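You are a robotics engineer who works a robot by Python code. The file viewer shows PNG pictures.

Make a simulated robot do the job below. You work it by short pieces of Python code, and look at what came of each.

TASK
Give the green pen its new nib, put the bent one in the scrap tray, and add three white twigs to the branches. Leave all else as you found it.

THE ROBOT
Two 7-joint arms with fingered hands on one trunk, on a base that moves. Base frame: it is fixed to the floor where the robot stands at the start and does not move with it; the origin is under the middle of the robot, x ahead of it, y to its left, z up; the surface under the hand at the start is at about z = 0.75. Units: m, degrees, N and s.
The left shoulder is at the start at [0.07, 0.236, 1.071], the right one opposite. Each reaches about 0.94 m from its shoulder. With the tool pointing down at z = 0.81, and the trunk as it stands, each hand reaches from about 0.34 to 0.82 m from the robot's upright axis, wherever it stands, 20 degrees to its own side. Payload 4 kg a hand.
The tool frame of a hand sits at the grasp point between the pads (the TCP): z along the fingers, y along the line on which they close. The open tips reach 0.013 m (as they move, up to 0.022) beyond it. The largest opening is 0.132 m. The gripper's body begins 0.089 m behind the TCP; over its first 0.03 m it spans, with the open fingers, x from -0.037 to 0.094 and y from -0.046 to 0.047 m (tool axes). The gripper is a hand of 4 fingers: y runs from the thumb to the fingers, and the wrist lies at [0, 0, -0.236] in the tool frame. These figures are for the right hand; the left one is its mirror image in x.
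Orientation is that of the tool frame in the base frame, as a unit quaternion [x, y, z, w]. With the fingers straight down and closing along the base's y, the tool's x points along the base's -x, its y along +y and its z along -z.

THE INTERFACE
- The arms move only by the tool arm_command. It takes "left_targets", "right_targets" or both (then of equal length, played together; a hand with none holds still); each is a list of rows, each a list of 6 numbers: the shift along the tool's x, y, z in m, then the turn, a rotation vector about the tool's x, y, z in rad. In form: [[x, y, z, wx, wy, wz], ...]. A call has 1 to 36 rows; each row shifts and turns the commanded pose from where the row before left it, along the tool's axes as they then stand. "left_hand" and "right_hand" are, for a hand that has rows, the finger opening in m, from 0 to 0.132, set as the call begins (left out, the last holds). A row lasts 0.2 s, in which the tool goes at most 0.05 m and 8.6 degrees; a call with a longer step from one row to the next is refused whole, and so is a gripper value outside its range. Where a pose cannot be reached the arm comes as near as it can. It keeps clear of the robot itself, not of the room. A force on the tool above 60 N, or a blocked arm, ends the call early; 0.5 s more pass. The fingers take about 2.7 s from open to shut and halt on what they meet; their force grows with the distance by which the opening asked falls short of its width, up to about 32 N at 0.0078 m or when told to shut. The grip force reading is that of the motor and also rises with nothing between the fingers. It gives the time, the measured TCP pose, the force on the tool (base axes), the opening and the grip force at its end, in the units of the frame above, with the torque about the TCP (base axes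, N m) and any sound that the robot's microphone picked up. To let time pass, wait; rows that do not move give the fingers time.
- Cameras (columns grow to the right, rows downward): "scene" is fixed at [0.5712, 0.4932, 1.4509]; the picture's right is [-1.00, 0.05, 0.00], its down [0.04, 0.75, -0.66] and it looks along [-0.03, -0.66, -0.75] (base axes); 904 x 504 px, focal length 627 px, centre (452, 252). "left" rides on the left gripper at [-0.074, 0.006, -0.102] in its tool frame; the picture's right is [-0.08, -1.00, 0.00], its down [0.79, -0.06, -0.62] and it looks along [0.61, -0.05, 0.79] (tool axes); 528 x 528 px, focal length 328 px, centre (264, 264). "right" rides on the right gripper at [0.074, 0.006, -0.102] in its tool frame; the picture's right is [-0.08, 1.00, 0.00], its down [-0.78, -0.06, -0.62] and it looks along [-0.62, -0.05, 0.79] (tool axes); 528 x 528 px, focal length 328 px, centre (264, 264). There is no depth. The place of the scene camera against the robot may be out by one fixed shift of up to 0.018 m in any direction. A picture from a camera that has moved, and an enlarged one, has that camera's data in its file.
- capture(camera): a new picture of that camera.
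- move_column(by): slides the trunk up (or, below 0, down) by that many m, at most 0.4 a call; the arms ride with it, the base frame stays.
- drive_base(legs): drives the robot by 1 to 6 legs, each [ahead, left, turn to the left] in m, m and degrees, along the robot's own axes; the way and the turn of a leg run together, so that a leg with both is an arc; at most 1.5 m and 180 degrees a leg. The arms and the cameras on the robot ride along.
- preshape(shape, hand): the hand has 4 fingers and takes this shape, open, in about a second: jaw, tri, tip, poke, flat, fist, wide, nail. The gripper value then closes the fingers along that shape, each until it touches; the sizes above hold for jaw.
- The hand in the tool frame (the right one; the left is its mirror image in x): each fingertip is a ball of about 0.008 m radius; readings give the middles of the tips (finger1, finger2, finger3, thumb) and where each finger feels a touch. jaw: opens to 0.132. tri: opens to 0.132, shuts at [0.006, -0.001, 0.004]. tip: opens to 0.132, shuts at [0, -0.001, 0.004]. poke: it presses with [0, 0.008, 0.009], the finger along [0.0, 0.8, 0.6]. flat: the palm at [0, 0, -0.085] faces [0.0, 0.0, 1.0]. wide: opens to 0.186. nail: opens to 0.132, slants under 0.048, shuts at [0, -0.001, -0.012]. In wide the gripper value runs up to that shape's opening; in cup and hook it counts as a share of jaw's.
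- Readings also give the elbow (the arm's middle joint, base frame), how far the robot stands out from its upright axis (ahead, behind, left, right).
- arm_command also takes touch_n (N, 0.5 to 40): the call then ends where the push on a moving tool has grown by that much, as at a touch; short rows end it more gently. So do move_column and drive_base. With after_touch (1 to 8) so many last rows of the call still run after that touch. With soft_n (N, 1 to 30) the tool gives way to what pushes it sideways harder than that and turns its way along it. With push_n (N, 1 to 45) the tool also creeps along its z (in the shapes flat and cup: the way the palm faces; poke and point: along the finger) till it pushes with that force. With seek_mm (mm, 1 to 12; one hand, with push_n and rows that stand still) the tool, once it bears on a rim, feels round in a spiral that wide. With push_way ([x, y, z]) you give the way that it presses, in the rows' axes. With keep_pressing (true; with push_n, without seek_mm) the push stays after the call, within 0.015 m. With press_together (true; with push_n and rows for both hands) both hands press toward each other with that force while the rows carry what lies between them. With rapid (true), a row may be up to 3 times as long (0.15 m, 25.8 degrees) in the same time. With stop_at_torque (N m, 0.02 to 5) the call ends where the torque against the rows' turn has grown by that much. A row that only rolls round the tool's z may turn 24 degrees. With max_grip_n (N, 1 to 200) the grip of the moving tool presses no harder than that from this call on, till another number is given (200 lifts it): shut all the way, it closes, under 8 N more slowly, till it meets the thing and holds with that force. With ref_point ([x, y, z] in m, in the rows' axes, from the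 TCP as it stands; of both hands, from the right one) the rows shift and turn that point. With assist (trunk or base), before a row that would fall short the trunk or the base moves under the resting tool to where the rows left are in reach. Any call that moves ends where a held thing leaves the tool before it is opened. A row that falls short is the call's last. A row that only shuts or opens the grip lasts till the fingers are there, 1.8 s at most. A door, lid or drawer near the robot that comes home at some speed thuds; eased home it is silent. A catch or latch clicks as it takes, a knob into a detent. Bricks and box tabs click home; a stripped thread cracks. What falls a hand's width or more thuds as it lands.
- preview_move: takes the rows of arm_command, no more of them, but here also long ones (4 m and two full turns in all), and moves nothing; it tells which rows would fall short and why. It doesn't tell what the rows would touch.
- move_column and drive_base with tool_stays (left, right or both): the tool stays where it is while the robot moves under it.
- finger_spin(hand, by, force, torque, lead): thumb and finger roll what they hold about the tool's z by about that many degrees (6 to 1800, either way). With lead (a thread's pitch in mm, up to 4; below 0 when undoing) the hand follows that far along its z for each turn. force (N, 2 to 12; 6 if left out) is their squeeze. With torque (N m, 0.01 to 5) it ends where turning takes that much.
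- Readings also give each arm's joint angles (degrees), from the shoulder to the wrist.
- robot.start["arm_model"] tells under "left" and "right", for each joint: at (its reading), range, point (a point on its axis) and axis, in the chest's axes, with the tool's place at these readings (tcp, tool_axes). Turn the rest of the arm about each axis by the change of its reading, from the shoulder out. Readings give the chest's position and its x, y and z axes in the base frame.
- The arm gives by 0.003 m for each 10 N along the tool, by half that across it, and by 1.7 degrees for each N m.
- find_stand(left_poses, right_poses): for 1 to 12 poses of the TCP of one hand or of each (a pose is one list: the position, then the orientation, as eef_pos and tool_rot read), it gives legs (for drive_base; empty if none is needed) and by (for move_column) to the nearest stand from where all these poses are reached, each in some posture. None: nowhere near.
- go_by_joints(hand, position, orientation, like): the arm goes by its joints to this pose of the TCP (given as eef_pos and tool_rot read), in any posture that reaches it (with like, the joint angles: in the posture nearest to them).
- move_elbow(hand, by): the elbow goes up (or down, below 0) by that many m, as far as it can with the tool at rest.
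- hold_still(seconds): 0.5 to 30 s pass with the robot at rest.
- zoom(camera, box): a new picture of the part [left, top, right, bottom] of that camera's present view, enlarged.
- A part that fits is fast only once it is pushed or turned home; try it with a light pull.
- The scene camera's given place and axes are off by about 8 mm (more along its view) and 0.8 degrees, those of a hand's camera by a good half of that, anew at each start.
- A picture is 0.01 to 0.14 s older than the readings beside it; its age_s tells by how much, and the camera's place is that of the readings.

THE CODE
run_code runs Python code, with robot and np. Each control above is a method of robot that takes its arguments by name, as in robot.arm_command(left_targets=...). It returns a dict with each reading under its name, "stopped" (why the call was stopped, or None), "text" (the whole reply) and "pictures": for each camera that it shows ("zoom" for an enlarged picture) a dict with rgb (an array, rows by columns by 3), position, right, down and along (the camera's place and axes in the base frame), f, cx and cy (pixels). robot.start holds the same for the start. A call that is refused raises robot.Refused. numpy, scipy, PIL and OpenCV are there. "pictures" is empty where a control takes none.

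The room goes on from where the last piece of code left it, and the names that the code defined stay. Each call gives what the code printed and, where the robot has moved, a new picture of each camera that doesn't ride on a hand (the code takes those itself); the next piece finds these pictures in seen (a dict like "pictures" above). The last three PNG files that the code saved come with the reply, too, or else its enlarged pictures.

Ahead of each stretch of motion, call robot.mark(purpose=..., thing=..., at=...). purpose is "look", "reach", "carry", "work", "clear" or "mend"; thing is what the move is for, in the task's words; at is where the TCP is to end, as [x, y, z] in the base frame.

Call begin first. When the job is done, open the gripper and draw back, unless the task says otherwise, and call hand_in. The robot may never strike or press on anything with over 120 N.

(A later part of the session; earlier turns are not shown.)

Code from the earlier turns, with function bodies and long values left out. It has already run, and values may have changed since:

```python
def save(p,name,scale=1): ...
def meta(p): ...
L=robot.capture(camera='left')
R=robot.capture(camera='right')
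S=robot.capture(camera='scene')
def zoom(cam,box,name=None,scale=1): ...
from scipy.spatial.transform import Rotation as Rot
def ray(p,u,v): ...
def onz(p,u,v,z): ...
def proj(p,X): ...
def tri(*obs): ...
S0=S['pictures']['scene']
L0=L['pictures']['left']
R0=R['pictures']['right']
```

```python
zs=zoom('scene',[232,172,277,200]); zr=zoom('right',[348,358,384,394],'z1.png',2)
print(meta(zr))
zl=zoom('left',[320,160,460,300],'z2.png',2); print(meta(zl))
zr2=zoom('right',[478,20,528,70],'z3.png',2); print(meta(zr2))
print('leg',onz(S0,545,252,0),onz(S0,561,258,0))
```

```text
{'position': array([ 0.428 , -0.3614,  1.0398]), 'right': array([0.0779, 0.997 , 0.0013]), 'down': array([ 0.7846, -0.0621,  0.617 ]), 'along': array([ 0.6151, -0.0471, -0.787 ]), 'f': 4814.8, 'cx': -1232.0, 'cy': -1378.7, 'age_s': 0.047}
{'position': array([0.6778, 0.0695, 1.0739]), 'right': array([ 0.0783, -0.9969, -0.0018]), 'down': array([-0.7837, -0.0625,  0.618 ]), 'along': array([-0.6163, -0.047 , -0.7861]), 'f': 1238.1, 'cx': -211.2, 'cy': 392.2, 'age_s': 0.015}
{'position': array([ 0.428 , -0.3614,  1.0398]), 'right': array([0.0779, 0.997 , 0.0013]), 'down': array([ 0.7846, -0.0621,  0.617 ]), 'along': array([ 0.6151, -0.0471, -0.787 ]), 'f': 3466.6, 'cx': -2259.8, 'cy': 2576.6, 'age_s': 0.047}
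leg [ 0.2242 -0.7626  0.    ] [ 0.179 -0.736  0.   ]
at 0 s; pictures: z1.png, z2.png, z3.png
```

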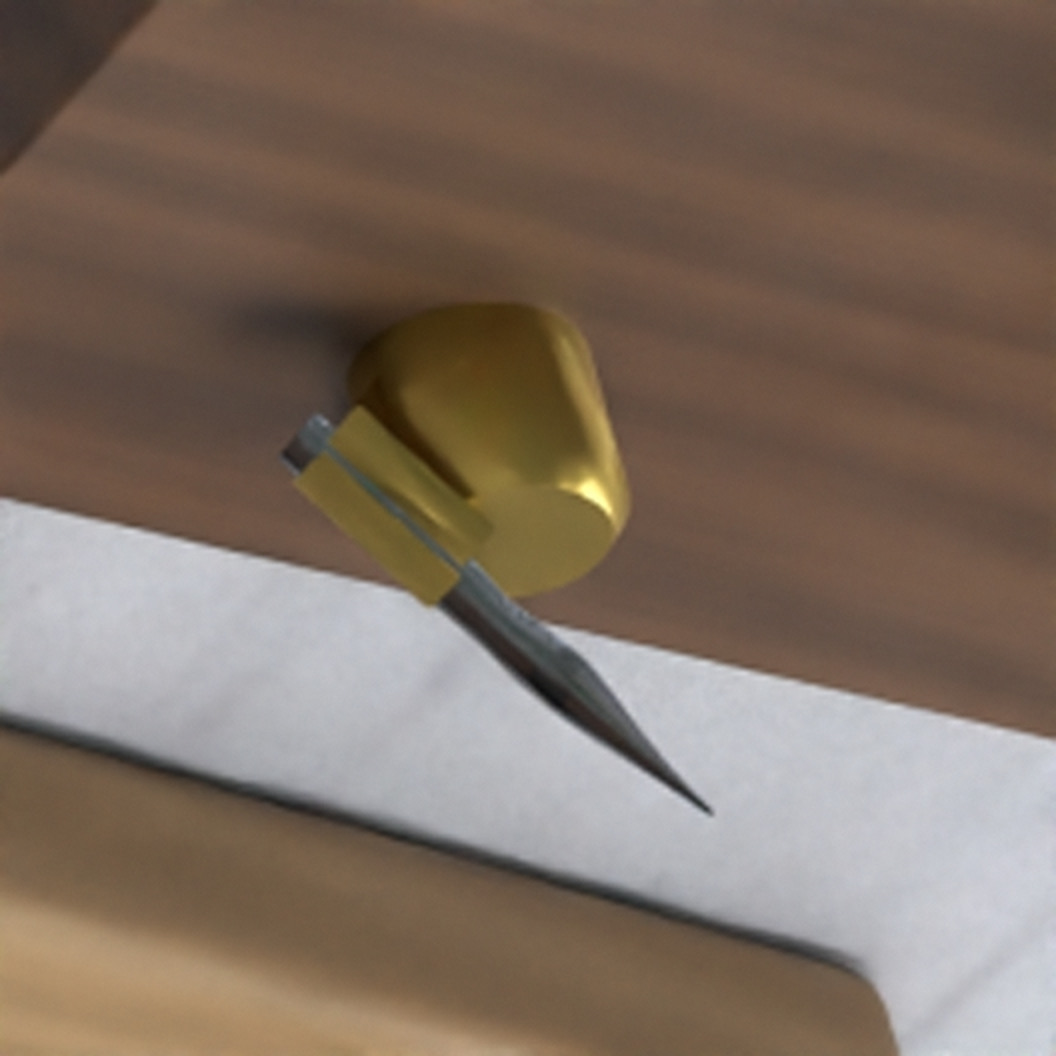

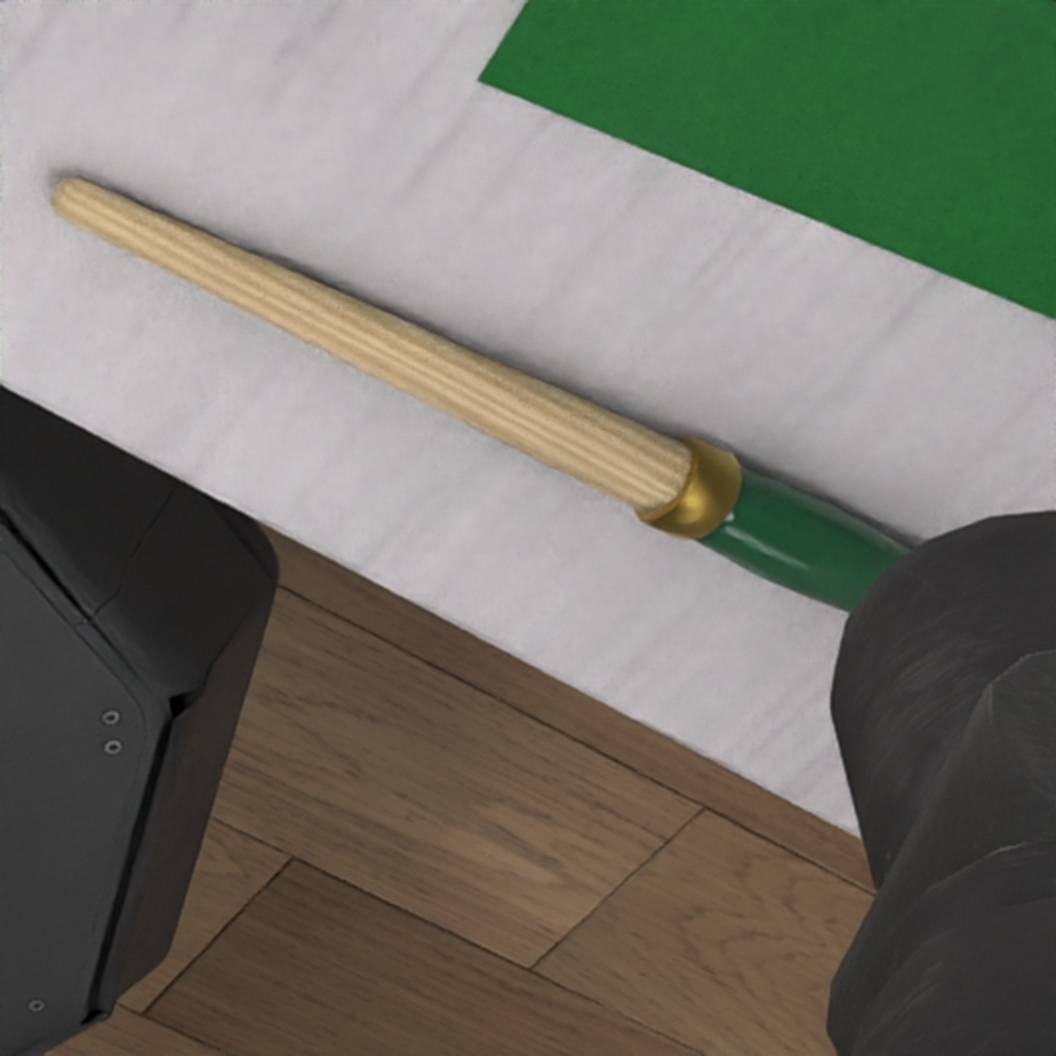

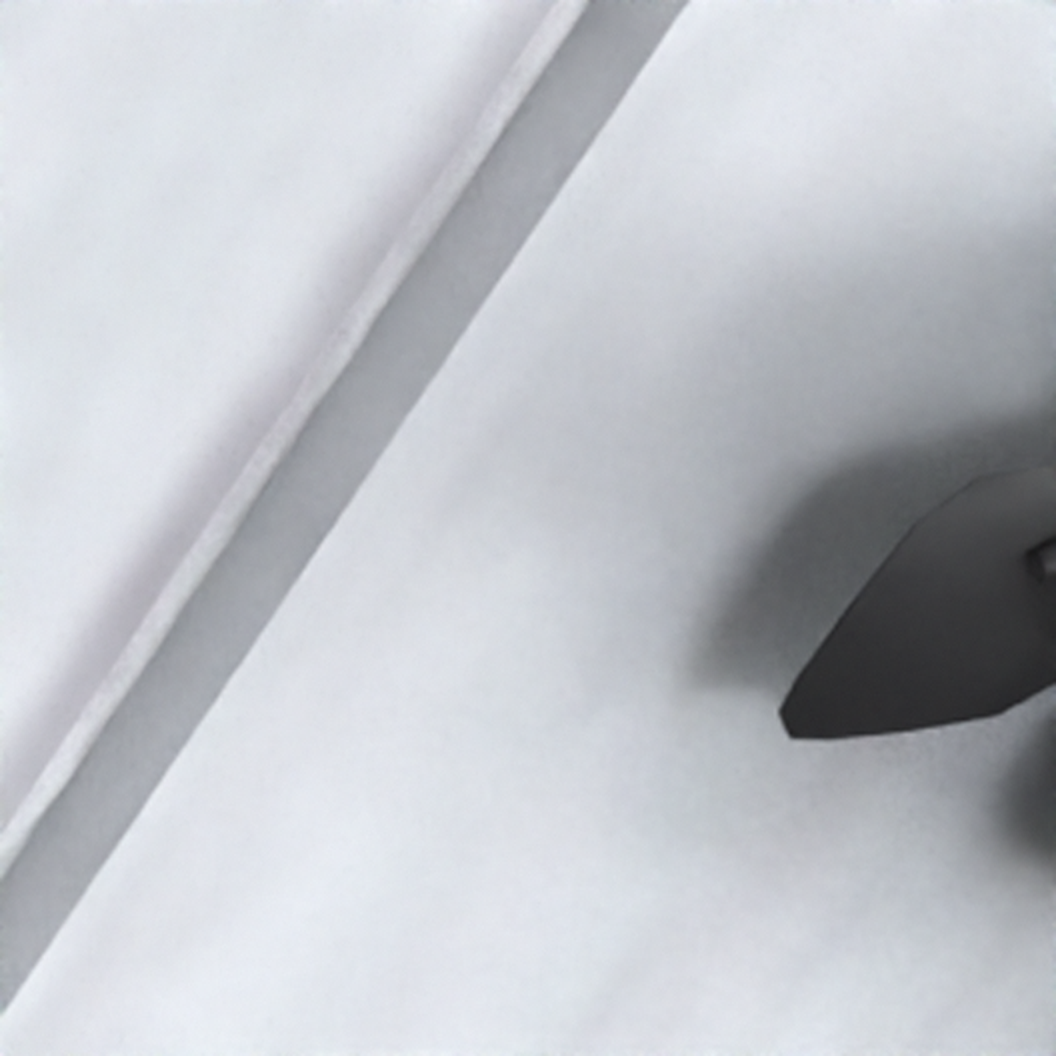

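```python
def T2(a,b): return tri((zs,a[0]/1.5,a[1]/1.5),(zr,b[0]/2,b[1]/2))
top=T2((645,394),(540,541)); print('top',top)
for n,a,b in [('tip',(581,282),(713,814)),('tail',(790,305),(300,440)),('flange root',(669,376),(490,530)),('flange out front',(708,262),(432,603)),('flange out back',(817,273),(297,480)),('base',(680,500),(470,370))]:
    X,e=T2(a,b); print(n,X,e,(X-top[0])*1000)
d=np.linalg.norm((top[0]-zs['position'])@zs['along']); print('cap top flat dia',150/1.5/zs['f']*d,'cap dia',185/1.5/zs['f']*d)
zp=zoom('scene',[455,205,535,315]); zp2=zoom('scene',[480,212,525,240])
for n,p,u,v,z in [('tail',zp,326,477,.754),('ring',zp,425,210,.758),('green end',zp2,565/1.5,470/1.5,.758),('cap end',zp2,598/1.5,380/1.5,.758),('bent tip',zp2,587/1.5,234/1.5,.752),('nib knee',zp2,690/1.5,250/1.5,.758),('nib tail',zp2,775/1.5,492/1.5,.758)]:
    print(n,onz(p,u,v,z))
X=onz(zp,425,210,.758);d=(X-zp['position'])@zp['along'];print('mm per px',d/zp['f']*1000, d/zp2['f']*1000/1.5)
```

```text
top (array([ 0.8486, -0.2496,  0.7744]), [0.001, 0.001])
tip [ 0.8487 -0.245   0.7888] [0.0008, 0.0008] [ 0.1421  4.6022 14.3331]
tail [ 0.8418 -0.261   0.7722] [0.0004, 0.0004] [ -6.8185 -11.387   -2.2394]
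flange root [ 0.8476 -0.2519  0.7741] [0.0007, 0.0007] [-0.9631 -2.3241 -0.3426]
flange out front [ 0.8444 -0.2564  0.7799] [0.0008, 0.0008] [-4.1887 -6.8016  5.4703]
flange out back [ 0.8399 -0.2617  0.7749] [0.0002, 0.0002] [ -8.7149 -12.1318   0.4874]
base [ 0.8489 -0.2504  0.7644] [0.0007, 0.0007] [ 0.3578 -0.8243 -9.9824]
cap top flat dia 0.009854592179811586 cap dia 0.012153997021767622
tail [ 0.5256 -0.0118  0.754 ]
ring [ 0.4873 -0.1127  0.758 ]
green end [ 0.4704 -0.1544  0.758 ]
cap end [ 0.4676 -0.1621  0.758 ]
bent tip [ 0.4661 -0.1808  0.752 ]
nib knee [ 0.4606 -0.1732  0.758 ]
nib tail [ 0.4574 -0.1518  0.758 ]
mm per px 0.3210820945210508 0.06129714172945522
at 0 s; pictures: 021_zoom.png, 022_zoom.png
```

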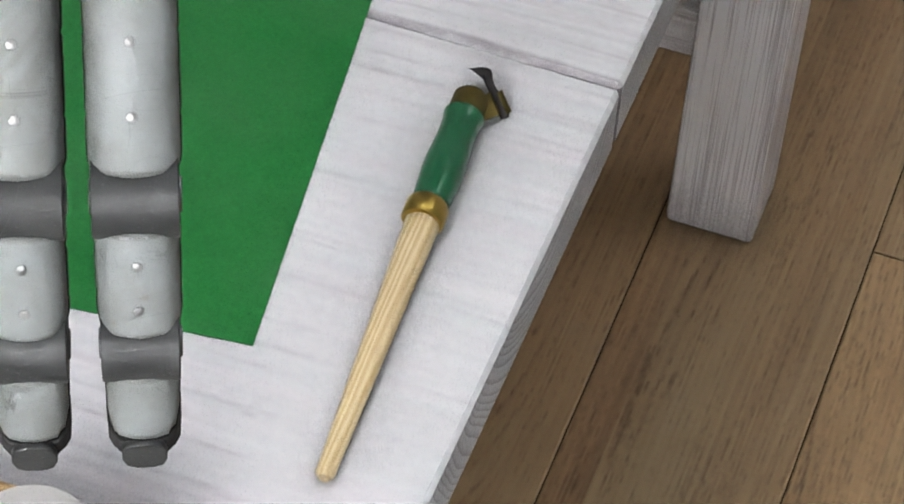

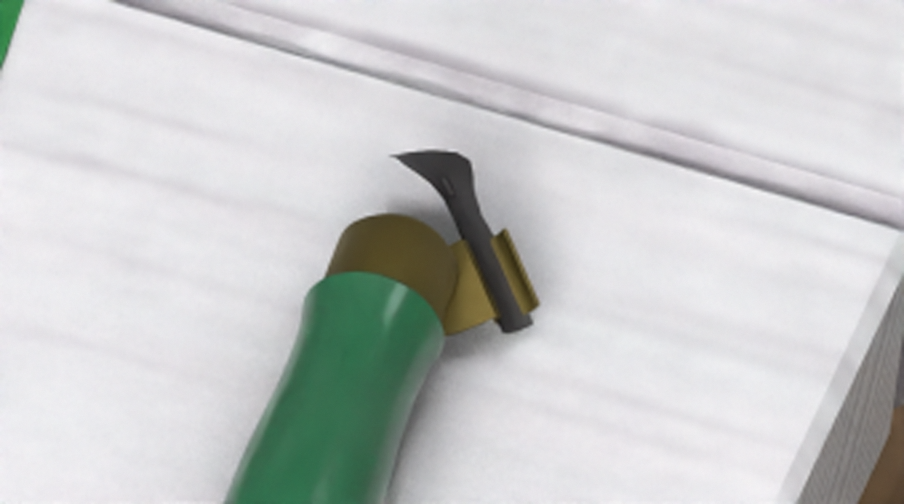

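```python
from scipy.optimize import least_squares
AM=robot.start['arm_model']
def fk(side,q):
    m=AM[side];Rm=np.eye(3);t=np.zeros(3);pts=[]
    for i in range(7):
        p=np.array(m['point'][i]);a=np.array(m['axis'][i]);a=a/np.linalg.norm(a)
        pts.append(Rm@p+t)
        Ri=Rot.from_rotvec(a*np.radians(q[i]-m['at'][i])).as_matrix()
        t=t+Rm@(p-Ri@p);Rm=Rm@Ri
    return Rm@np.array(m['tcp'])+t,Rm@np.array(m['tool_axes']).T,pts
def Rz(d): return Rot.from_euler('z',d,degrees=True).as_matrix()
def frame(z,x):
    z=np.array(z,float);z/=np.linalg.norm(z);x=np.array(x,float);x=x-z*(x@z);x/=np.linalg.norm(x)
    return np.column_stack([x,np.cross(z,x),z])
def az(d): return np.array([np.cos(np.radians(d)),np.sin(np.radians(d)),0])
UP=np.array([0,0,1.])
def ik(side,P,Rt,stand,q0,h=1.0713):
    Rb=Rz(stand[2]);Pc=Rb.T@(np.array(P)-np.array([stand[0],stand[1],h]));Rc=Rb.T@Rt
    rg=np.array(AM[side]['range']);mid=rg.mean(1);hw=(rg[:,1]-rg[:,0])/2
    def f(q):
        p,r,_=fk(side,q)
        return np.r_[(p-Pc)*1000,Rot.from_matrix(r.T@Rc).as_rotvec()*200,(q-q0)*0.002,((q-mid)/hw)**5*0.5]
    s=least_squares(f,np.clip(q0,rg[:,0]+1,rg[:,1]-1),bounds=(rg[:,0],rg[:,1]),max_nfev=60)
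    return s.x,np.linalg.norm(s.fun[:6]),Rb@fk(side,s.x)[2][3]+np.array([stand[0],stand[1],h])
def chain(side,poses,stand,q0=None,n=4,P0=None,R0_=None,h=1.0713):
    q=np.array(AM[side]['at'] if q0 is None else q0)
    p,r,_=fk(side,q);Rb=Rz(stand[2]);p=Rb@p+np.array([stand[0],stand[1],h]);r=Rb@r
    for name,P,Rt in poses:
        worst=0;rv=Rot.from_matrix(r.T@Rt).as_rotvec()
        for k in range(1,n+1):
            q,e,el=ik(side,p+(np.array(P)-p)*k/n,r@Rot.from_rotvec(rv*k/n).as_matrix(),stand,q,h);worst=max(worst,e)
        p,r=np.array(P),Rt
        print(f'{side} {name:8s} err {e:.1f} worst {worst:.1f} q',np.round(q),'elbow',np.round(el,2))
    return q
def penpose(head,elev):
    # tool z heading 'head'; pen (tool -x) points down by elev degrees
    e=np.radians(elev);return frame(az(head)*np.sin(e)-UP*np.cos(e),az(head)*np.cos(e)+UP*np.sin(e))
for stand in [(0.15,-0.06,-25),(0.16,-0.03,-25)]:
    print(stand)
    sw=np.array([0.62,-0.12,0.90])
    chain('right',[('pen',(0.492,-0.099,0.765),frame(-UP,az(69))),('mid',(0.55,-0.12,0.88),frame(-UP,az(150))),('swap',sw,frame(az(10),-UP)),('mid',(0.55,-0.4,0.92),frame(az(-20),az(70))),('dip',(0.424,-0.633,0.86),penpose(-50,75)),('draw',(0.66,-0.14,0.83),penpose(20,60)),('pen',(0.492,-0.099,0.765),frame(-UP,az(69)))],stand)
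    chain('left',[('swap',sw+[0,0,0.07],frame(-UP,az(247))),('scrap',(0.835,0.12,0.78),frame(-UP,az(247))),('new',(0.849,-0.25,0.778),frame(-UP,az(247)))],stand)
```

```text
(0.15, -0.06, -25)
right pen      err 152.7 worst 152.7 q [-66. 147.  59. 136. -32.   0. 172.] elbow [ 0.3  -0.57  1.18]
right mid      err 127.5 worst 137.7 q [-66. 147.  82. 129. -52.  13. 110.] elbow [ 0.3  -0.57  1.19]
right swap     err 106.3 worst 115.9 q [-66. 147.  52. 141.  13. -50.  13.] elbow [ 0.3  -0.57  1.18]
right mid      err 25.2 worst 90.4 q [ -66.  147.   42.  144.  -34. -101.  162.] elbow [ 0.3  -0.58  1.18]
right dip      err 27.5 worst 48.1 q [-50. 141. -19. 144.  84. -76. 172.] elbow [ 0.22 -0.6   1.22]
right draw     err 119.4 worst 119.4 q [-66. 147.  37. 134.  23. -33. 172.] elbow [ 0.3  -0.58  1.17]
right pen      err 152.7 worst 152.7 q [-66. 147.  59. 136. -32.   0. 172.] elbow [ 0.3  -0.57  1.18]
left swap     err 0.0 worst 0.0 q [ 144.   28. -122.  114.  -68.   42.   -8.] elbow [0.55 0.17 1.32]
left scrap    err 0.0 worst 0.0 q [ 117.   55. -130.   85.  -74.   17.  -61.] elbow [0.61 0.29 1.15]
left new      err 0.0 worst 0.0 q [ 101.   -7. -147.   31.  -63.   54.  -42.] elbow [ 0.59 -0.07  1.11]
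(0.16, -0.03, -25)
right pen      err 133.4 worst 133.4 q [-66. 147.  59. 135. -36.   2. 172.] elbow [ 0.31 -0.54  1.18]
right mid      err 108.5 worst 117.5 q [-66. 147.  83. 129. -57.  15. 109.] elbow [ 0.31 -0.54  1.2 ]
right swap     err 89.4 worst 96.4 q [-66. 147.  49. 142.  17. -53.   9.] elbow [ 0.31 -0.54  1.18]
right mid      err 55.4 worst 81.7 q [-66. 134.  11. 144.  84. -48.  51.] elbow [ 0.23 -0.59  1.14]
right dip      err 9.7 worst 61.0 q [-66. 102.   9. 141.  84. -61. 133.] elbow [ 0.05 -0.61  1.08]
right draw     err 97.7 worst 97.7 q [-66. 147.  34. 135.  26. -34. 172.] elbow [ 0.31 -0.55  1.17]
right pen      err 133.4 worst 133.4 q [-66. 147.  59. 135. -36.   2. 172.] elbow [ 0.31 -0.54  1.18]
left swap     err 0.0 worst 0.0 q [ 143.   24. -120.  111.  -67.   42.   -5.] elbow [0.56 0.17 1.33]
left scrap    err 0.0 worst 0.0 q [ 117.   53. -129.   88.  -73.   17.  -56.] elbow [0.62 0.3  1.16]
left new      err 4.3 worst 4.3 q [  99.  -11. -147.   27.  -63.   55.  -40.] elbow [ 0.59 -0.06  1.1 ]
at 0 s; pictures: none, as the robot has not moved
```

```python
ST={'last':robot.start}
def pose(side,r=None):
    r=r or ST['last'];return np.array(r[side+'_eef_pos']),Rot.from_quat(r[side+'_tool_rot']).as_matrix()
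def rows_between(p,r,targets):
    out=[]
    for P,Rt in targets:
        out.append(list(map(float,np.r_[r.T@(np.array(P)-p),Rot.from_matrix(r.T@Rt).as_rotvec()])));p,r=np.array(P),Rt
    return out
def rel(stand,P,Rt):
    Rb=Rz(stand[2]);return Rb.T@(np.array(P)-np.array([stand[0],stand[1],0])),Rb.T@Rt
def prev(side,targets,stand=None):
    if stand is not None: targets=[rel(stand,*t) for t in targets]
    p,r=pose(side)
    try:
        res=robot.preview_move(**{side+'_targets':rows_between(p,r,targets)});print(res['text']);return res
    except robot.Refused as e: print('refused',e)
PEN=np.array([0.492,-0.099,0.765])
for stand in [(0,0,0),(0.1,0.05,-25),(0.16,-0.03,-25),(0.2,0.1,-45)]:
    print('==',stand)
    res=prev('right',[(PEN+[0,0,.08],frame(-UP,az(69))),(PEN,frame(-UP,az(69)))],stand)
    res=prev('left',[(PEN+[0,0,.08],frame(-UP,az(249))),(PEN,frame(-UP,az(249)))],stand)
print({k:v for k,v in res.items() if k!='text'})
```

```text
== (0, 0, 0)
right hand would fall short: row 1, 2 (row 1: joint 1, 2, 5 at its end (1 is at the shoulder); short by 0.052 m and 20.0 degrees; another posture of the arm reaches the last pose; with assist the robot looks for a place from which the rows are in reach)
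right fingertips at the last pose, as now bent (base frame): [[0.568, -0.105, 0.761], [0.56, -0.127, 0.761], [0.552, -0.148, 0.761], [0.421, -0.073, 0.762]]
every row is in reach
left fingertips at the last pose, as now bent (base frame): [[0.43, -0.051, 0.76], [0.422, -0.072, 0.76], [0.414, -0.094, 0.76], [0.562, -0.127, 0.762]]
== (0.1, 0.05, -25)
right hand would fall short: row 1, 2 (row 1: joint 2, 5 at its end (1 is at the shoulder); short by 0.17 m and 35.0 degrees; another posture of the arm reaches the last pose; with assist the robot looks for a place from which the rows are in reach)
right fingertips at the last pose, as now bent (base frame): [[0.49, 0.058, 0.76], [0.491, 0.035, 0.76], [0.493, 0.012, 0.761], [0.343, 0.025, 0.761]]
every row is in reach
left fingertips at the last pose, as now bent (base frame): [[0.342, 0.049, 0.76], [0.344, 0.026, 0.76], [0.345, 0.003, 0.76], [0.493, 0.036, 0.761]]
== (0.16, -0.03, -25)
right hand would fall short: row 1, 2 (row 1: joint 2, 5 at its end (1 is at the shoulder); short by 0.215 m and 38.0 degrees; another posture of the arm reaches the last pose; with assist the robot looks for a place from which the rows are in reach)
right fingertips at the last pose, as now bent (base frame): [[0.402, 0.105, 0.76], [0.403, 0.082, 0.76], [0.405, 0.059, 0.76], [0.255, 0.072, 0.761]]
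every row is in reach
left fingertips at the last pose, as now bent (base frame): [[0.254, 0.096, 0.76], [0.255, 0.073, 0.76], [0.257, 0.05, 0.76], [0.405, 0.083, 0.761]]
== (0.2, 0.1, -45)
right hand would fall short: row 1, 2 (row 1: joint 2, 5 at its end (1 is at the shoulder); short by 0.205 m and 28.0 degrees; another posture of the arm reaches the last pose; with assist the robot looks for a place from which the rows are in reach)
right fingertips at the last pose, as now bent (base frame): [[0.405, 0.116, 0.76], [0.414, 0.095, 0.76], [0.423, 0.074, 0.76], [0.278, 0.035, 0.761]]
every row is in reach
left fingertips at the last pose, as now bent (base frame): [[0.27, 0.057, 0.76], [0.279, 0.036, 0.76], [0.288, 0.015, 0.76], [0.416, 0.097, 0.761]]
{'stopped': None, 'every row is in reach': '', 'left fingertips at the last pose, as now bent (base frame)': [[0.27, 0.057, 0.76], [0.279, 0.036, 0.76], [0.288, 0.015, 0.76], [0.416, 0.097, 0.761]], 'pictures': {}}
at 0 s; pictures: scene
```

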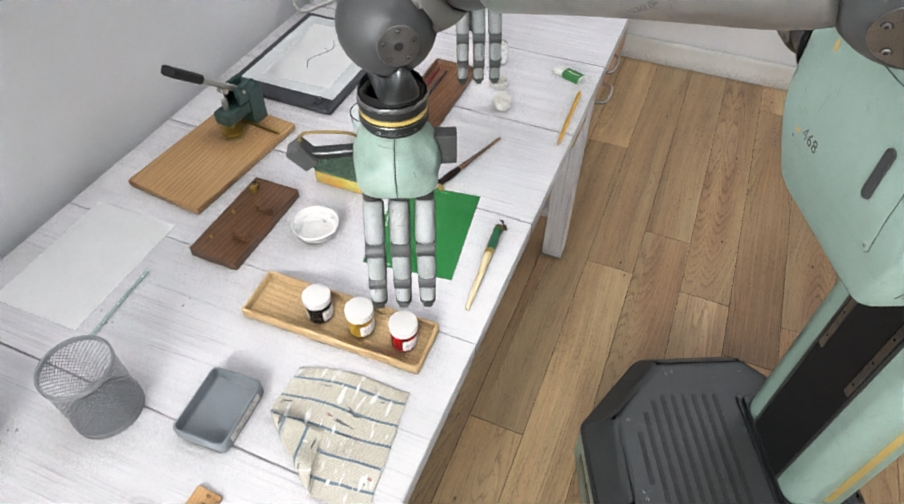

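```python
def rod(a,t):
    K=np.array([[0,-a[2],a[1]],[a[2],0,-a[0]],[-a[1],a[0],0]]);return np.eye(3)+np.sin(t)*K+(1-np.cos(t))*K@K
MD={s:dict(P=np.array(AM[s]['point']),A=np.array(AM[s]['axis'])/np.linalg.norm(AM[s]['axis'],axis=1)[:,None],at=np.array(AM[s]['at']),rg=np.array(AM[s]['range']),tcp=np.array(AM[s]['tcp']),Rt=Rot.from_matrix(np.array(AM[s]['tool_axes']).T).as_matrix()) for s in AM}
def fkj(side,q):
    m=MD[side];Rm=np.eye(3);t=np.zeros(3);ps=np.zeros((7,3));As=np.zeros((7,3))
    for i in range(7):
        p=m['P'][i];a=m['A'][i];ps[i]=Rm@p+t;As[i]=Rm@a
        Ri=rod(a,np.radians(q[i]-m['at'][i]));t=t+Rm@(p-Ri@p);Rm=Rm@Ri
    X=Rm@m['tcp']+t
    return X,Rm@m['Rt'],np.vstack([np.cross(As,X-ps).T,As.T*0.2]),ps
def ikn(side,Pc,Rc,q,it=40,k=0.0):
    rg=MD[side]['rg'];mid=rg.mean(1);hw=(rg[:,1]-rg[:,0])/2;q=np.array(q,float)
    for i in range(it):
        X,Rr,J,ps=fkj(side,q);e=np.r_[Pc-X,Rot.from_matrix(Rc@Rr.T).as_rotvec()*0.2]
        free=np.ones(7)
        for _ in range(2):
            Jf=J*free;Jp=Jf.T@np.linalg.inv(Jf@Jf.T+1e-4*np.eye(6));dq=Jp@e
            if k and i<it-6: dq+=(np.eye(7)-Jp@Jf)@(-k*((q-mid)/hw)**7*free)
            bad=((q<=rg[:,0]+1e-6)&(dq<0))|((q>=rg[:,1]-1e-6)&(dq>0))
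            if not bad.any():break
            free[bad]=0
        m=np.abs(dq).max()
        if m>0.4:dq*=0.4/m
        q=np.clip(q+np.degrees(dq),rg[:,0],rg[:,1])
        if not k and np.linalg.norm(e)<2e-4:break
    X,Rr,J,ps=fkj(side,q);e=np.r_[Pc-X,Rot.from_matrix(Rc@Rr.T).as_rotvec()*0.2]
    return q,np.linalg.norm(e),ps
def margin(side,q):
    rg=MD[side]['rg'];return float(np.minimum(q-rg[:,0],rg[:,1]-q).min())
def chain(side,poses,stand,q0=None,n=8,h=1.0713,verbose=True):
    q=np.array(AM[side]['at'] if q0 is None else q0,float);Rb=Rz(stand[2]);o=np.array([stand[0],stand[1],h])
    p,r,_,_=fkj(side,q);res=[]
    for name,P,Rt in poses:
        Pc=Rb.T@(np.array(P)-o);Rc=Rb.T@Rt;worst=0;mm=999;rv=Rot.from_matrix(r.T@Rc).as_rotvec()
        for k in range(1,n+1):
            q,e,ps=ikn(side,p+(Pc-p)*k/n,r@Rot.from_rotvec(rv*k/n).as_matrix(),q,it=16,k=0.3);worst=max(worst,e);mm=min(mm,margin(side,q))
        p,r=Pc,Rc;res.append((worst,mm))
        if verbose:print(f'{side:5s} {name:7s} err {e*1000:.0f} worst {worst*1000:.0f} marg {mm:.0f} q',np.round(q),'elbow',np.round(Rb@ps[3]+o,2))
    return q,res
def penposeL(head,elev):
    Rm=penpose(head,elev);return frame(Rm[:,2],-Rm[:,0])
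JAR=np.array([0.424,-0.633,0.86]);NEW=np.array([0.849,-0.25,0.778]);SCR=np.array([0.835,0.12,0.78])
for stand in [(0.2,0.05,-10),(0.2,-0.02,-15),(0.15,-0.06,0)]:
    print('== left pen',stand)
    sw=np.array([0.60,-0.10,0.88])
    chain('left',[('pen',PEN,frame(-UP,az(249))),('swap',sw,frame(az(-80),UP)),('mid',(0.55,-0.3,0.92),frame(az(-80),az(190))),('dip',JAR,penposeL(-80,75)),('draw',(0.66,-0.14,0.83),penposeL(-60,60)),('pen',PEN,frame(-UP,az(249)))],stand)
    chain('right',[('swap',sw+[0,0,0.07],frame(-UP,az(200))),('scrap',SCR,frame(-UP,az(200))),('new',NEW,frame(-UP,az(247)))],stand)
```

```text
== left pen (0.2, 0.05, -10)
left  pen     err 0 worst 0 marg 14 q [ 113.   -9. -107.  114.  -62.   13.   21.] elbow [0.6  0.14 1.2 ]
left  swap    err 0 worst 0 marg 7 q [ 46.  51. -83. 132.   8.  -6. -39.] elbow [0.52 0.49 0.91]
left  mid     err 0 worst 0 marg 13 q [  57.   15.  -91.  117.   13.  -29. -127.] elbow [0.6  0.28 0.89]
left  dip     err 153 worst 153 marg 0 q [  80.  -23. -114.   79.   10.  -22. -172.] elbow [0.58 0.06 1.01]
left  draw    err 0 worst 93 marg 0 q [ 106.   23. -125.  128.   -7.  -44. -155.] elbow [0.64 0.33 1.14]
left  pen     err 0 worst 0 marg 8 q [ 113.   -9. -107.  114.  -63.   13.   21.] elbow [0.6  0.14 1.2 ]
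right swap    err 23 worst 23 marg 0 q [-59. 147.  88. 120. -84.  30.  60.] elbow [ 0.46 -0.4   1.23]
right scrap   err 238 worst 249 marg 0 q [-66. 147.  68. 111. -35.   2.  46.] elbow [ 0.48 -0.4   1.19]
right new     err 72 worst 239 marg 0 q [-66. 147.  52.  86. -50.  18. -21.] elbow [ 0.48 -0.41  1.18]
== left pen (0.2, -0.02, -15)
left  pen     err 0 worst 0 marg 13 q [ 114.    5. -109.  131.  -62.    8.   27.] elbow [0.64 0.11 1.2 ]
left  swap    err 0 worst 7 marg 0 q [-12.  31.  -2. 138. -46.   2. -47.] elbow [0.34 0.37 0.77]
left  mid     err 0 worst 0 marg 6 q [  15.   17.  -48.  130.  -20.  -29. -146.] elbow [0.45 0.24 0.75]
left  dip     err 64 worst 64 marg 0 q [  81.  -23. -111.   79.    3.  -32. -172.] elbow [ 0.58 -0.04  1.02]
left  draw    err 0 worst 2 marg 0 q [ 103.   46. -128.  139.   -2.  -43. -172.] elbow [0.63 0.35 1.11]
left  pen     err 0 worst 0 marg 0 q [ 114.    5. -109.  131.  -62.    8.   27.] elbow [0.64 0.11 1.21]
right swap    err 97 worst 97 marg 0 q [-66. 147. 106. 124. -84.  23.  61.] elbow [ 0.43 -0.49  1.21]
right scrap   err 463 worst 463 marg 0 q [-66. 147. 103. 110. -63.  -5.  41.] elbow [ 0.43 -0.49  1.2 ]
right new     err 121 worst 498 marg 0 q [-66. 147.  55.  96. -41.  13. -15.] elbow [ 0.44 -0.5   1.18]
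== left pen (0.15, -0.06, 0)
left  pen     err 0 worst 0 marg 16 q [ 113.    1. -110.  119.  -62.   11.    6.] elbow [0.54 0.15 1.2 ]
left  swap    err 0 worst 0 marg 15 q [ 52.  56. -80. 122.  -1.  15. -30.] elbow [0.39 0.45 0.94]
left  mid     err 0 worst 0 marg 20 q [  58.   24.  -86.  119.    1.  -14. -121.] elbow [0.5  0.29 0.9 ]
left  dip     err 109 worst 109 marg 0 q [  83.  -23. -117.   85.   13.  -22. -172.] elbow [0.52 0.02 1.02]
left  draw    err 0 worst 43 marg 0 q [ 106.   32. -129.  124.    1.  -24. -170.] elbow [0.52 0.34 1.14]
left  pen     err 0 worst 0 marg 13 q [ 113.    1. -110.  119.  -62.   11.    6.] elbow [0.54 0.16 1.2 ]
right swap    err 48 worst 48 marg 0 q [-65. 147.  94. 116. -84.  25.  68.] elbow [ 0.49 -0.46  1.21]
right scrap   err 267 worst 338 marg 0 q [-66. 147.  67. 105. -32.   2.  51.] elbow [ 0.5  -0.46  1.19]
right new     err 73 worst 255 marg 0 q [-66. 147.  51.  85. -50.  18. -12.] elbow [ 0.5  -0.46  1.18]
at 0 s; pictures: none, as the robot has not moved
```

```python
rng=np.random.default_rng(0)
def allsol(side,P,Rt,stand,N=30,h=1.0713,show=4):
    Rb=Rz(stand[2]);o=np.array([stand[0],stand[1],h]);Pc=Rb.T@(np.array(P)-o);Rc=Rb.T@Rt;rg=MD[side]['rg'];out=[]
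    for i in range(N):
        q,e,ps=ikn(side,Pc,Rc,rng.uniform(rg[:,0],rg[:,1]),it=45,k=0.3)
        if e<1e-3 and not any(np.abs(q-x[1]).max()<15 for x in out): out.append((margin(side,q),q,Rb@ps[3]+o))
    out.sort(key=lambda x:-x[0])
    for m,q,el in out[:show]: print('   ',round(m),np.round(q),np.round(el,2))
    return out
for stand in [(0,0,0),(0.15,-0.03,0),(0.16,-0.03,-20),(0.2,0.05,-25)]:
    print('==',stand)
    print(' pen');allsol('right',PEN,frame(-UP,az(69)),stand)
    print(' new L');allsol('left',NEW,frame(-UP,az(247)),stand,N=12)
    print(' dip');allsol('right',JAR,penpose(-60,75),stand,N=20)
```

```text
== (0, 0, 0)
 pen
    8 [ 117.   19. -126.  107.  -58.   17. -164.] [ 0.37 -0.33  1.21]
 new L
 dip
    14 [ -2.   6.  25. 130.  53. -49.  62.] [ 0.08 -0.28  0.73]
    14 [  88.  101. -108.  130.  -41.  -87. -124.] [ 0.03 -0.58  1.06]
    13 [  68.  101.  -93.  131.  -28.  -86. -132.] [ 0.03 -0.58  1.08]
    4 [ 97. -19. 133. 130. -34. -45.  12.] [ 0.4  -0.15  1.09]
== (0.15, -0.03, 0)
 pen
    11 [ 114.   19. -114.  133.  -63.    7. -138.] [ 0.53 -0.35  1.2 ]
 new L
 dip
== (0.16, -0.03, -20)
 pen
    21 [ 118.   -2. -113.  120.  -56.   13. -149.] [ 0.45 -0.34  1.22]
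 new L
    10 [  77.  -13.   -1.   16.  -41.  -94. -129.] [ 0.59 -0.02  1.03]
    2 [ 76. -21.  -8.  16.  41. -94. 158.] [ 0.56 -0.06  1.03]
 dip
    1 [ 121.   11.  146.  143.   73.  -95. -136.] [ 0.4  -0.46  1.22]
    0 [-14.   7.   4. 144.  56. -49.  62.] [ 0.08 -0.3   0.73]
    0 [ -14.   85.   -5.  144.  -53.  -94. -118.] [ 0.04 -0.61  1.03]
    0 [  71.   90.  -94.  144.  -47.  -94. -119.] [ 0.05 -0.61  1.06]
== (0.2, 0.05, -25)
 pen
    15 [ 117.    8. -114.  129.  -58.    9. -156.] [ 0.44 -0.34  1.22]
 new L
    0 [ 76. -23.  -8.  16.  39. -94. 167.] [ 0.59 -0.02  1.03]
 dip
    10 [-23.  91. -25. 134.  71. -65. 139.] [ 0.04 -0.51  1.05]
    10 [ 18.  90. -65. 134.  71. -64. 139.] [ 0.03 -0.51  1.05]
    10 [ 43.  90. -91. 134.  71. -64. 139.] [ 0.03 -0.51  1.05]
    9 [-31.  54.   6. 135.  47. -58. 120.] [-0.03 -0.42  0.89]
at 0 s; pictures: none, as the robot has not moved
```

```python
def pv(side,targets):
    p,r=pose(side)
    try:
        res=robot.preview_move(**{side+'_targets':rows_between(p,r,targets)});print('   PV',side,res['text'].split('\n')[0][:330])
    except robot.Refused as e: print('refused',e)
for st1,sw,h in [((0.2,0.17,15),(0.60,-0.03,0.88),-60),((0.17,0.14,15),(0.62,-0.04,0.88),-50),((0.19,0.10,20),(0.65,-0.04,0.88),-50)]:
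    print('==',st1,sw,h);sw=np.array(sw)
    Rs=[('swap',sw+[0,0,0.07],frame(-UP,az(h-90))),('up',sw+[0,0,0.11],frame(-UP,az(h-90))),('scrap',SCR,frame(-UP,az(247))),('new',NEW,frame(-UP,az(247))),('swap2',sw+[0,0,0.07],frame(-UP,az(h+90)))]
    chain('right',Rs,st1);pv('right',[rel(st1,P,Rt) for n,P,Rt in Rs])
    Ls=[('swap',sw,frame(az(h),UP))]
    q,_=chain('left',[('pen',PEN,frame(-UP,az(249)))],(0,0,0))
    chain('left',Ls,st1,q0=q)
```

```text
== (0.2, 0.17, 15) (0.6, -0.03, 0.88) -60
right swap    err 0 worst 0 marg 5 q [ -3. 131.  27. 139. -66.  41.  55.] elbow [ 0.43 -0.27  1.31]
right up      err 0 worst 0 marg 5 q [  1. 134.  28. 136. -68.  48.  52.] elbow [ 0.41 -0.26  1.33]
right scrap   err 20 worst 20 marg 0 q [-66. 147.  55.  91. -63.  19.   5.] elbow [ 0.64 -0.13  1.18]
right new     err 0 worst 2 marg 0 q [-47. 130.  10.  78. -51.  34. -31.] elbow [ 0.57 -0.24  1.21]
right swap2   err 0 worst 0 marg 5 q [  -3.  132.   27.  139.  -65.   41. -125.] elbow [ 0.43 -0.27  1.31]
   PV right right hand would fall short: row 3 (row 3: joint 1, 2 at its end (1 is at the shoulder); short by 0.036 m and 4.0 degrees; another posture of the arm reaches the last pose; with assist the robot looks for a place from which the rows are in reach)
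left  pen     err 0 worst 0 marg 15 q [ 108.   -8. -114.   81.  -67.   22.  -21.] elbow [0.39 0.16 1.17]
left  swap    err 0 worst 0 marg 23 q [ 44.  13. -90. 118.  12. -25. -50.] elbow [0.42 0.52 0.82]
== (0.17, 0.14, 15) (0.62, -0.04, 0.88) -50
right swap    err 0 worst 0 marg 9 q [-14. 134.  33. 130. -67.  39.  42.] elbow [ 0.44 -0.27  1.31]
right up      err 0 worst 0 marg 10 q [-10. 137.  33. 126. -69.  45.  39.] elbow [ 0.42 -0.27  1.33]
right scrap   err 43 worst 43 marg 0 q [-66. 147.  54.  90. -58.  18.   6.] elbow [ 0.61 -0.16  1.18]
right new     err 0 worst 24 marg 0 q [-53. 135.  14.  73. -50.  37. -28.] elbow [ 0.57 -0.24  1.2 ]
right swap2   err 0 worst 0 marg 12 q [ -14.  135.   32.  130.  -66.   39. -138.] elbow [ 0.44 -0.27  1.32]
   PV right right hand would fall short: row 3, 4 (row 3: joint 1, 2 at its end (1 is at the shoulder); short by 0.083 m and 7.0 degrees; another posture of the arm reaches the last pose; with assist the robot looks for a place from which the rows are in reach)
left  pen     err 0 worst 0 marg 15 q [ 108.   -8. -114.   81.  -67.   22.  -21.] elbow [0.39 0.16 1.17]
left  swap    err 0 worst 0 marg 23 q [ 45.  11. -92. 115.  22. -30. -53.] elbow [0.4  0.49 0.83]
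== (0.19, 0.1, 20) (0.65, -0.04, 0.88) -50
right swap    err 0 worst 0 marg 9 q [-14. 134.  33. 130. -67.  39.  47.] elbow [ 0.49 -0.29  1.31]
right up      err 0 worst 0 marg 10 q [-10. 137.  33. 127. -69.  45.  44.] elbow [ 0.47 -0.28  1.33]
right scrap   err 29 worst 29 marg 0 q [-66. 147.  55.  91. -61.  18.  11.] elbow [ 0.66 -0.16  1.18]
right new     err 0 worst 9 marg 0 q [-42. 128.  10.  85. -53.  30. -24.] elbow [ 0.58 -0.3   1.21]
right swap2   err 0 worst 0 marg 12 q [ -13.  135.   32.  130.  -66.   39. -133.] elbow [ 0.49 -0.29  1.32]
   PV right right hand would fall short: row 3, 4 (row 3: joint 1, 2 at its end (1 is at the shoulder); short by 0.056 m and 5.0 degrees; another posture of the arm reaches the last pose; with assist the robot looks for a place from which the rows are in reach)
left  pen     err 0 worst 0 marg 15 q [ 108.   -8. -114.   81.  -67.   22.  -21.] elbow [0.39 0.16 1.17]
left  swap    err 0 worst 0 marg 23 q [ 46.  14. -89. 115.  14. -26. -48.] elbow [0.39 0.48 0.83]
at 0 s; pictures: scene
```

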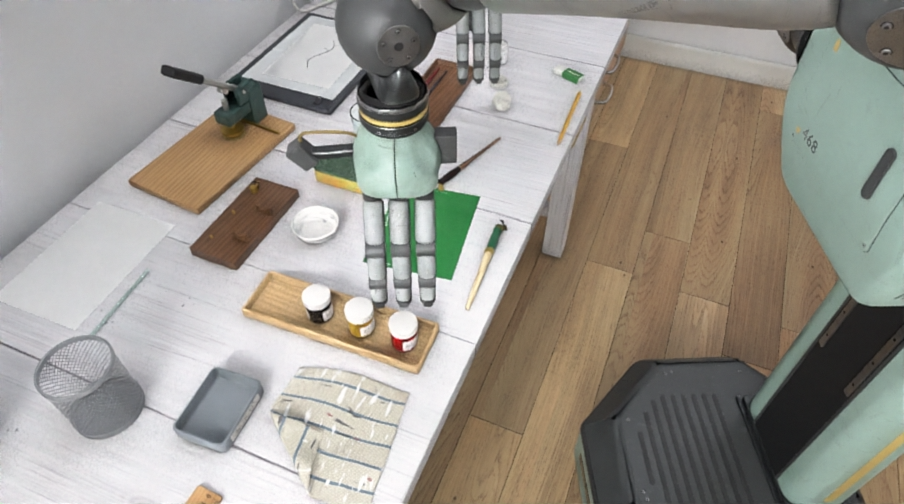

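```python
DRAW=np.array([0.655,-0.16,0.75])
def tipfrom(Rt,tip,sgn): return np.array(tip)-Rt[:,0]*sgn*0.084
for st in [(0.17,-0.04,-25),(0.19,0.0,-30),(0.2,0.0,-35)]:
    print('==',st)
    s=allsol('right',PEN,frame(-UP,az(69)),st,N=14,show=1)
    if not s: continue
    q0=s[0][1];sw=np.array([0.64,-0.17,0.88])
    dip=lambda h,e:(tipfrom(penpose(h,e),(0.424,-0.633,0.78),-1),penpose(h,e))
    dr=lambda h,e:(tipfrom(penpose(h,e),DRAW,-1),penpose(h,e))
    q,_=chain('right',[('lift',PEN+[0,0,.1],frame(-UP,az(69))),('mid',(0.58,-0.15,0.88),frame(az(10)-UP,az(100))),('swap',sw,frame(az(10),-UP))],st,q0=q0)
    for hd,sg in [(-70,1),(-100,1),(-70,-1),(-30,1),(10,1)]:
        hm=(10+hd)/2
        chain('right',[('mid',(0.56,-0.42,0.92),frame(az(hm),az(hm+90*sg))),('dip%d'%hd,*dip(hd,72)),('draw',*dr(10,60)),('pen',PEN,frame(-UP,az(69)))],st,q0=q)
    chain('left',[('swap',sw+[0,0,0.07],frame(-UP,az(247))),('scrap',SCR,frame(-UP,az(247))),('new',NEW,frame(-UP,az(247)))],st)
```

```text
== (0.17, -0.04, -25)
== (0.19, 0.0, -30)
    17 [ 120.   -6. -113.  121.  -53.   14. -154.] [ 0.42 -0.33  1.23]
right lift    err 0 worst 0 marg 18 q [ 134.   -1. -106.  122.  -52.   29. -153.] elbow [ 0.37 -0.33  1.31]
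right mid     err 47 worst 47 marg 0 q [ 170.  -23. -147.  142.   19.  -29. -172.] elbow [ 0.27 -0.14  1.38]
right swap    err 136 worst 136 marg 0 q [ 126.  -21. -147.  127.  -84. -104. -172.] elbow [ 0.44 -0.25  1.24]
right mid     err 34 worst 95 marg 0 q [  84.   50. -105.  141.  -84. -110. -172.] elbow [ 0.22 -0.57  1.04]
right dip-70  err 0 worst 20 marg 0 q [  44.   79.  -63.  133.  -18.  -91. -153.] elbow [ 0.03 -0.56  1.01]
right draw    err 0 worst 0 marg 2 q [  99.   19. -116.  123.  -23.  -53. -142.] elbow [ 0.38 -0.48  1.11]
right pen     err 0 worst 0 marg 17 q [ 119.   -6. -111.  121.  -55.   13. -154.] elbow [ 0.43 -0.33  1.23]
right mid     err 106 worst 130 marg 0 q [  49.   45.  -66.  136.  -84. -115. -172.] elbow [ 0.2  -0.54  0.91]
right dip-100 err 24 worst 57 marg 0 q [  44.   65.  -62.  123.   -0. -115. -166.] elbow [ 0.09 -0.56  0.96]
right draw    err 0 worst 17 marg 0 q [  95.   20. -112.  123.  -24.  -53. -145.] elbow [ 0.37 -0.48  1.09]
right pen     err 0 worst 0 marg 17 q [ 119.   -6. -111.  121.  -55.   13. -154.] elbow [ 0.43 -0.33  1.23]
right mid     err 355 worst 355 marg 0 q [ 140.  -23. -147.  144.  -84.  -42. -172.] elbow [ 0.4  -0.21  1.3 ]
right dip-70  err 0 worst 737 marg 0 q [  75.   80. -100.  133.   -3.  -91. -160.] elbow [ 0.04 -0.57  1.04]
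right draw    err 0 worst 0 marg 2 q [  99.   19. -115.  123.  -23.  -53. -142.] elbow [ 0.38 -0.48  1.11]
right pen     err 0 worst 0 marg 17 q [ 119.   -6. -111.  121.  -55.   13. -154.] elbow [ 0.43 -0.33  1.23]
right mid     err 8 worst 21 marg 0 q [ 114.   29. -147.  142.  -84. -112. -142.] elbow [ 0.31 -0.52  1.18]
right dip-30  err 76 worst 76 marg 0 q [ 114.   54. -147.  135.  -84.  -94.  -64.] elbow [ 0.18 -0.58  1.14]
right draw    err 0 worst 60 marg 0 q [ 101.   17. -118.  123.  -22.  -53. -140.] elbow [ 0.38 -0.47  1.13]
right pen     err 0 worst 0 marg 17 q [ 119.   -6. -111.  121.  -55.   13. -154.] elbow [ 0.43 -0.33  1.23]
right mid     err 68 worst 68 marg 0 q [ 114.   27. -147.  143.  -84. -115. -141.] elbow [ 0.32 -0.51  1.18]
right dip10   err 182 worst 182 marg 0 q [ 103.   51. -147.  135.  -84. -115.  -66.] elbow [ 0.2  -0.58  1.1 ]
right draw    err 0 worst 153 marg 0 q [ 105.   15. -122.  123.  -20.  -52. -137.] elbow [ 0.39 -0.46  1.15]
right pen     err 0 worst 0 marg 17 q [ 119.   -6. -111.  121.  -55.   13. -154.] elbow [ 0.43 -0.33  1.23]
left  swap    err 0 worst 0 marg 14 q [ 136.   19. -117.  106.  -68.   39.    1.] elbow [0.62 0.12 1.31]
left  scrap   err 0 worst 0 marg 5 q [ 117.   62. -124.   98.  -79.   11.  -49.] elbow [0.66 0.34 1.14]
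left  new     err 0 worst 0 marg 7 q [ 101.   -4. -132.   35.  -72.   41.  -42.] elbow [ 0.64 -0.04  1.12]
== (0.2, 0.0, -35)
    13 [ 120.  -10. -111.  119.  -53.   14. -156.] [ 0.41 -0.33  1.23]
right lift    err 0 worst 0 marg 14 q [ 135.   -4. -105.  121.  -49.   30. -154.] elbow [ 0.35 -0.32  1.31]
right mid     err 74 worst 74 marg 0 q [ 170.  -23. -145.  140.   25.  -28. -172.] elbow [ 0.27 -0.15  1.38]
right swap    err 176 worst 176 marg 0 q [ 120.  -12. -139.  126.  -84. -104. -172.] elbow [ 0.42 -0.32  1.22]
right mid     err 64 worst 85 marg 0 q [  69.   43.  -86.  139.  -84. -109. -172.] elbow [ 0.21 -0.55  0.98]
right dip-70  err 0 worst 19 marg 0 q [  44.   71.  -58.  131.  -31.  -91. -148.] elbow [ 0.03 -0.55  0.98]
right draw    err 0 worst 0 marg 4 q [ 101.   13. -117.  121.  -20.  -51. -142.] elbow [ 0.37 -0.47  1.12]
right pen     err 0 worst 0 marg 13 q [ 120.  -10. -111.  119.  -54.   14. -156.] elbow [ 0.41 -0.33  1.23]
right mid     err 98 worst 140 marg 0 q [  58.   46.  -80.  135.  -84. -115. -172.] elbow [ 0.18 -0.55  0.94]
right dip-100 err 22 worst 54 marg 0 q [  51.   59.  -67.  120.   -2. -115. -166.] elbow [ 0.09 -0.56  0.95]
right draw    err 0 worst 14 marg 0 q [  98.   15. -114.  121.  -22.  -51. -145.] elbow [ 0.37 -0.47  1.11]
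right pen     err 0 worst 0 marg 13 q [ 120.  -10. -111.  119.  -54.   14. -156.] elbow [ 0.41 -0.33  1.23]
right mid     err 360 worst 360 marg 0 q [ 141.  -23. -147.  144.  -84.  -51. -172.] elbow [ 0.38 -0.23  1.3 ]
right dip-70  err 0 worst 577 marg 0 q [  60.   74.  -80.  131.  -15.  -90. -156.] elbow [ 0.03 -0.56  1.01]
right draw    err 0 worst 0 marg 4 q [ 101.   13. -117.  121.  -20.  -51. -142.] elbow [ 0.37 -0.47  1.12]
right pen     err 0 worst 0 marg 13 q [ 120.  -10. -111.  119.  -54.   14. -156.] elbow [ 0.41 -0.33  1.23]
right mid     err 8 worst 8 marg 0 q [ 115.   22. -147.  140.  -84. -111. -138.] elbow [ 0.31 -0.5   1.19]
right dip-30  err 76 worst 76 marg 0 q [ 113.   45. -147.  133.  -84.  -94.  -60.] elbow [ 0.19 -0.56  1.15]
right draw    err 0 worst 61 marg 0 q [ 103.   12. -119.  121.  -19.  -51. -140.] elbow [ 0.37 -0.46  1.14]
right pen     err 0 worst 0 marg 13 q [ 120.  -10. -111.  119.  -54.   14. -156.] elbow [ 0.41 -0.33  1.23]
right mid     err 67 worst 67 marg 0 q [ 114.   20. -147.  140.  -84. -115. -138.] elbow [ 0.32 -0.49  1.19]
right dip10   err 182 worst 182 marg 0 q [ 103.   44. -147.  134.  -84. -115.  -63.] elbow [ 0.2  -0.57  1.11]
right draw    err 95 worst 154 marg 0 q [ 106.  -23. -147.  120.  -84.  -99.  -34.] elbow [ 0.46 -0.28  1.13]
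right pen     err 0 worst 142 marg 0 q [ 120.  -10. -111.  119.  -53.   14. -156.] elbow [ 0.41 -0.33  1.23]
left  swap    err 0 worst 0 marg 13 q [ 138.   25. -117.  112.  -70.   38.    5.] elbow [0.65 0.12 1.31]
left  scrap   err 0 worst 0 marg 1 q [ 121.   72. -125.  104.  -83.    7.  -48.] elbow [0.67 0.35 1.12]
left  new     err 0 worst 0 marg 4 q [ 104.   10. -124.   53.  -73.   30.  -35.] elbow [ 0.69 -0.01  1.14]
at 0 s; pictures: none, as the robot has not moved
```

```python
import itertools,time
t0=time.time();out=[]
def A_(x,y): return -0.455+0.91*x-0.42*y
for x,y,hd,h in itertools.product([0.18,0.24],[0.08,0.16],[15,25,35],[1.0713,1.0]):
    st1=(x,y,hd);sw=np.array([0.68,-0.08,0.87])
    Rs=[('swap',sw+[0,0,0.07],frame(-UP,az(220))),('scrap',SCR,frame(-UP,az(247))),('new',NEW,frame(-UP,az(247)))]
    q,res=chain('right',Rs,st1,n=4,h=h,verbose=False)
    out.append((st1,h,round(A_(x,y),2),[(round(a*1000),round(b)) for a,b in res]))
for o in out:print(o)
print(time.time()-t0)
```

```text
((0.18, 0.08, 15), 1.0713, -0.32, [(0, 8), (69, 0), (27, 0)])
((0.18, 0.08, 15), 1.0, -0.32, [(0, 4), (95, 0), (20, 0)])
((0.18, 0.08, 25), 1.0713, -0.32, [(0, 10), (16, 0), (0, 3)])
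((0.18, 0.08, 25), 1.0, -0.32, [(0, 9), (9, 0), (0, 3)])
((0.18, 0.08, 35), 1.0713, -0.32, [(0, 11), (0, 5), (0, 15)])
((0.18, 0.08, 35), 1.0, -0.32, [(0, 8), (0, 5), (0, 14)])
((0.18, 0.16, 15), 1.0713, -0.36, [(0, 9), (31, 0), (0, 0)])
((0.18, 0.16, 15), 1.0, -0.36, [(0, 7), (24, 0), (0, 0)])
((0.18, 0.16, 25), 1.0713, -0.36, [(0, 11), (0, 2), (0, 11)])
((0.18, 0.16, 25), 1.0, -0.36, [(0, 8), (0, 2), (0, 10)])
((0.18, 0.16, 35), 1.0713, -0.36, [(0, 11), (0, 13), (0, 22)])
((0.18, 0.16, 35), 1.0, -0.36, [(0, 5), (0, 11), (0, 19)])
((0.24, 0.08, 15), 1.0713, -0.27, [(0, 9), (53, 0), (8, 0)])
((0.24, 0.08, 15), 1.0, -0.27, [(0, 8), (72, 0), (1, 0)])
((0.24, 0.08, 25), 1.0713, -0.27, [(0, 5), (1, 0), (0, 7)])
((0.24, 0.08, 25), 1.0, -0.27, [(0, 10), (0, 0), (0, 7)])
((0.24, 0.08, 35), 1.0713, -0.27, [(1, 0), (0, 5), (0, 19)])
((0.24, 0.08, 35), 1.0, -0.27, [(0, 7), (0, 8), (0, 17)])
((0.24, 0.16, 15), 1.0713, -0.3, [(0, 10), (13, 0), (0, 3)])
((0.24, 0.16, 15), 1.0, -0.3, [(0, 9), (6, 0), (0, 4)])
((0.24, 0.16, 25), 1.0713, -0.3, [(0, 6), (0, 5), (0, 15)])
((0.24, 0.16, 25), 1.0, -0.3, [(0, 8), (0, 5), (0, 14)])
((0.24, 0.16, 35), 1.0713, -0.3, [(0, 2), (0, 5), (0, 25)])
((0.24, 0.16, 35), 1.0, -0.3, [(0, 3), (0, 10), (0, 20)])
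2.3343069553375244
at 0 s; pictures: none, as the robot has not moved
```

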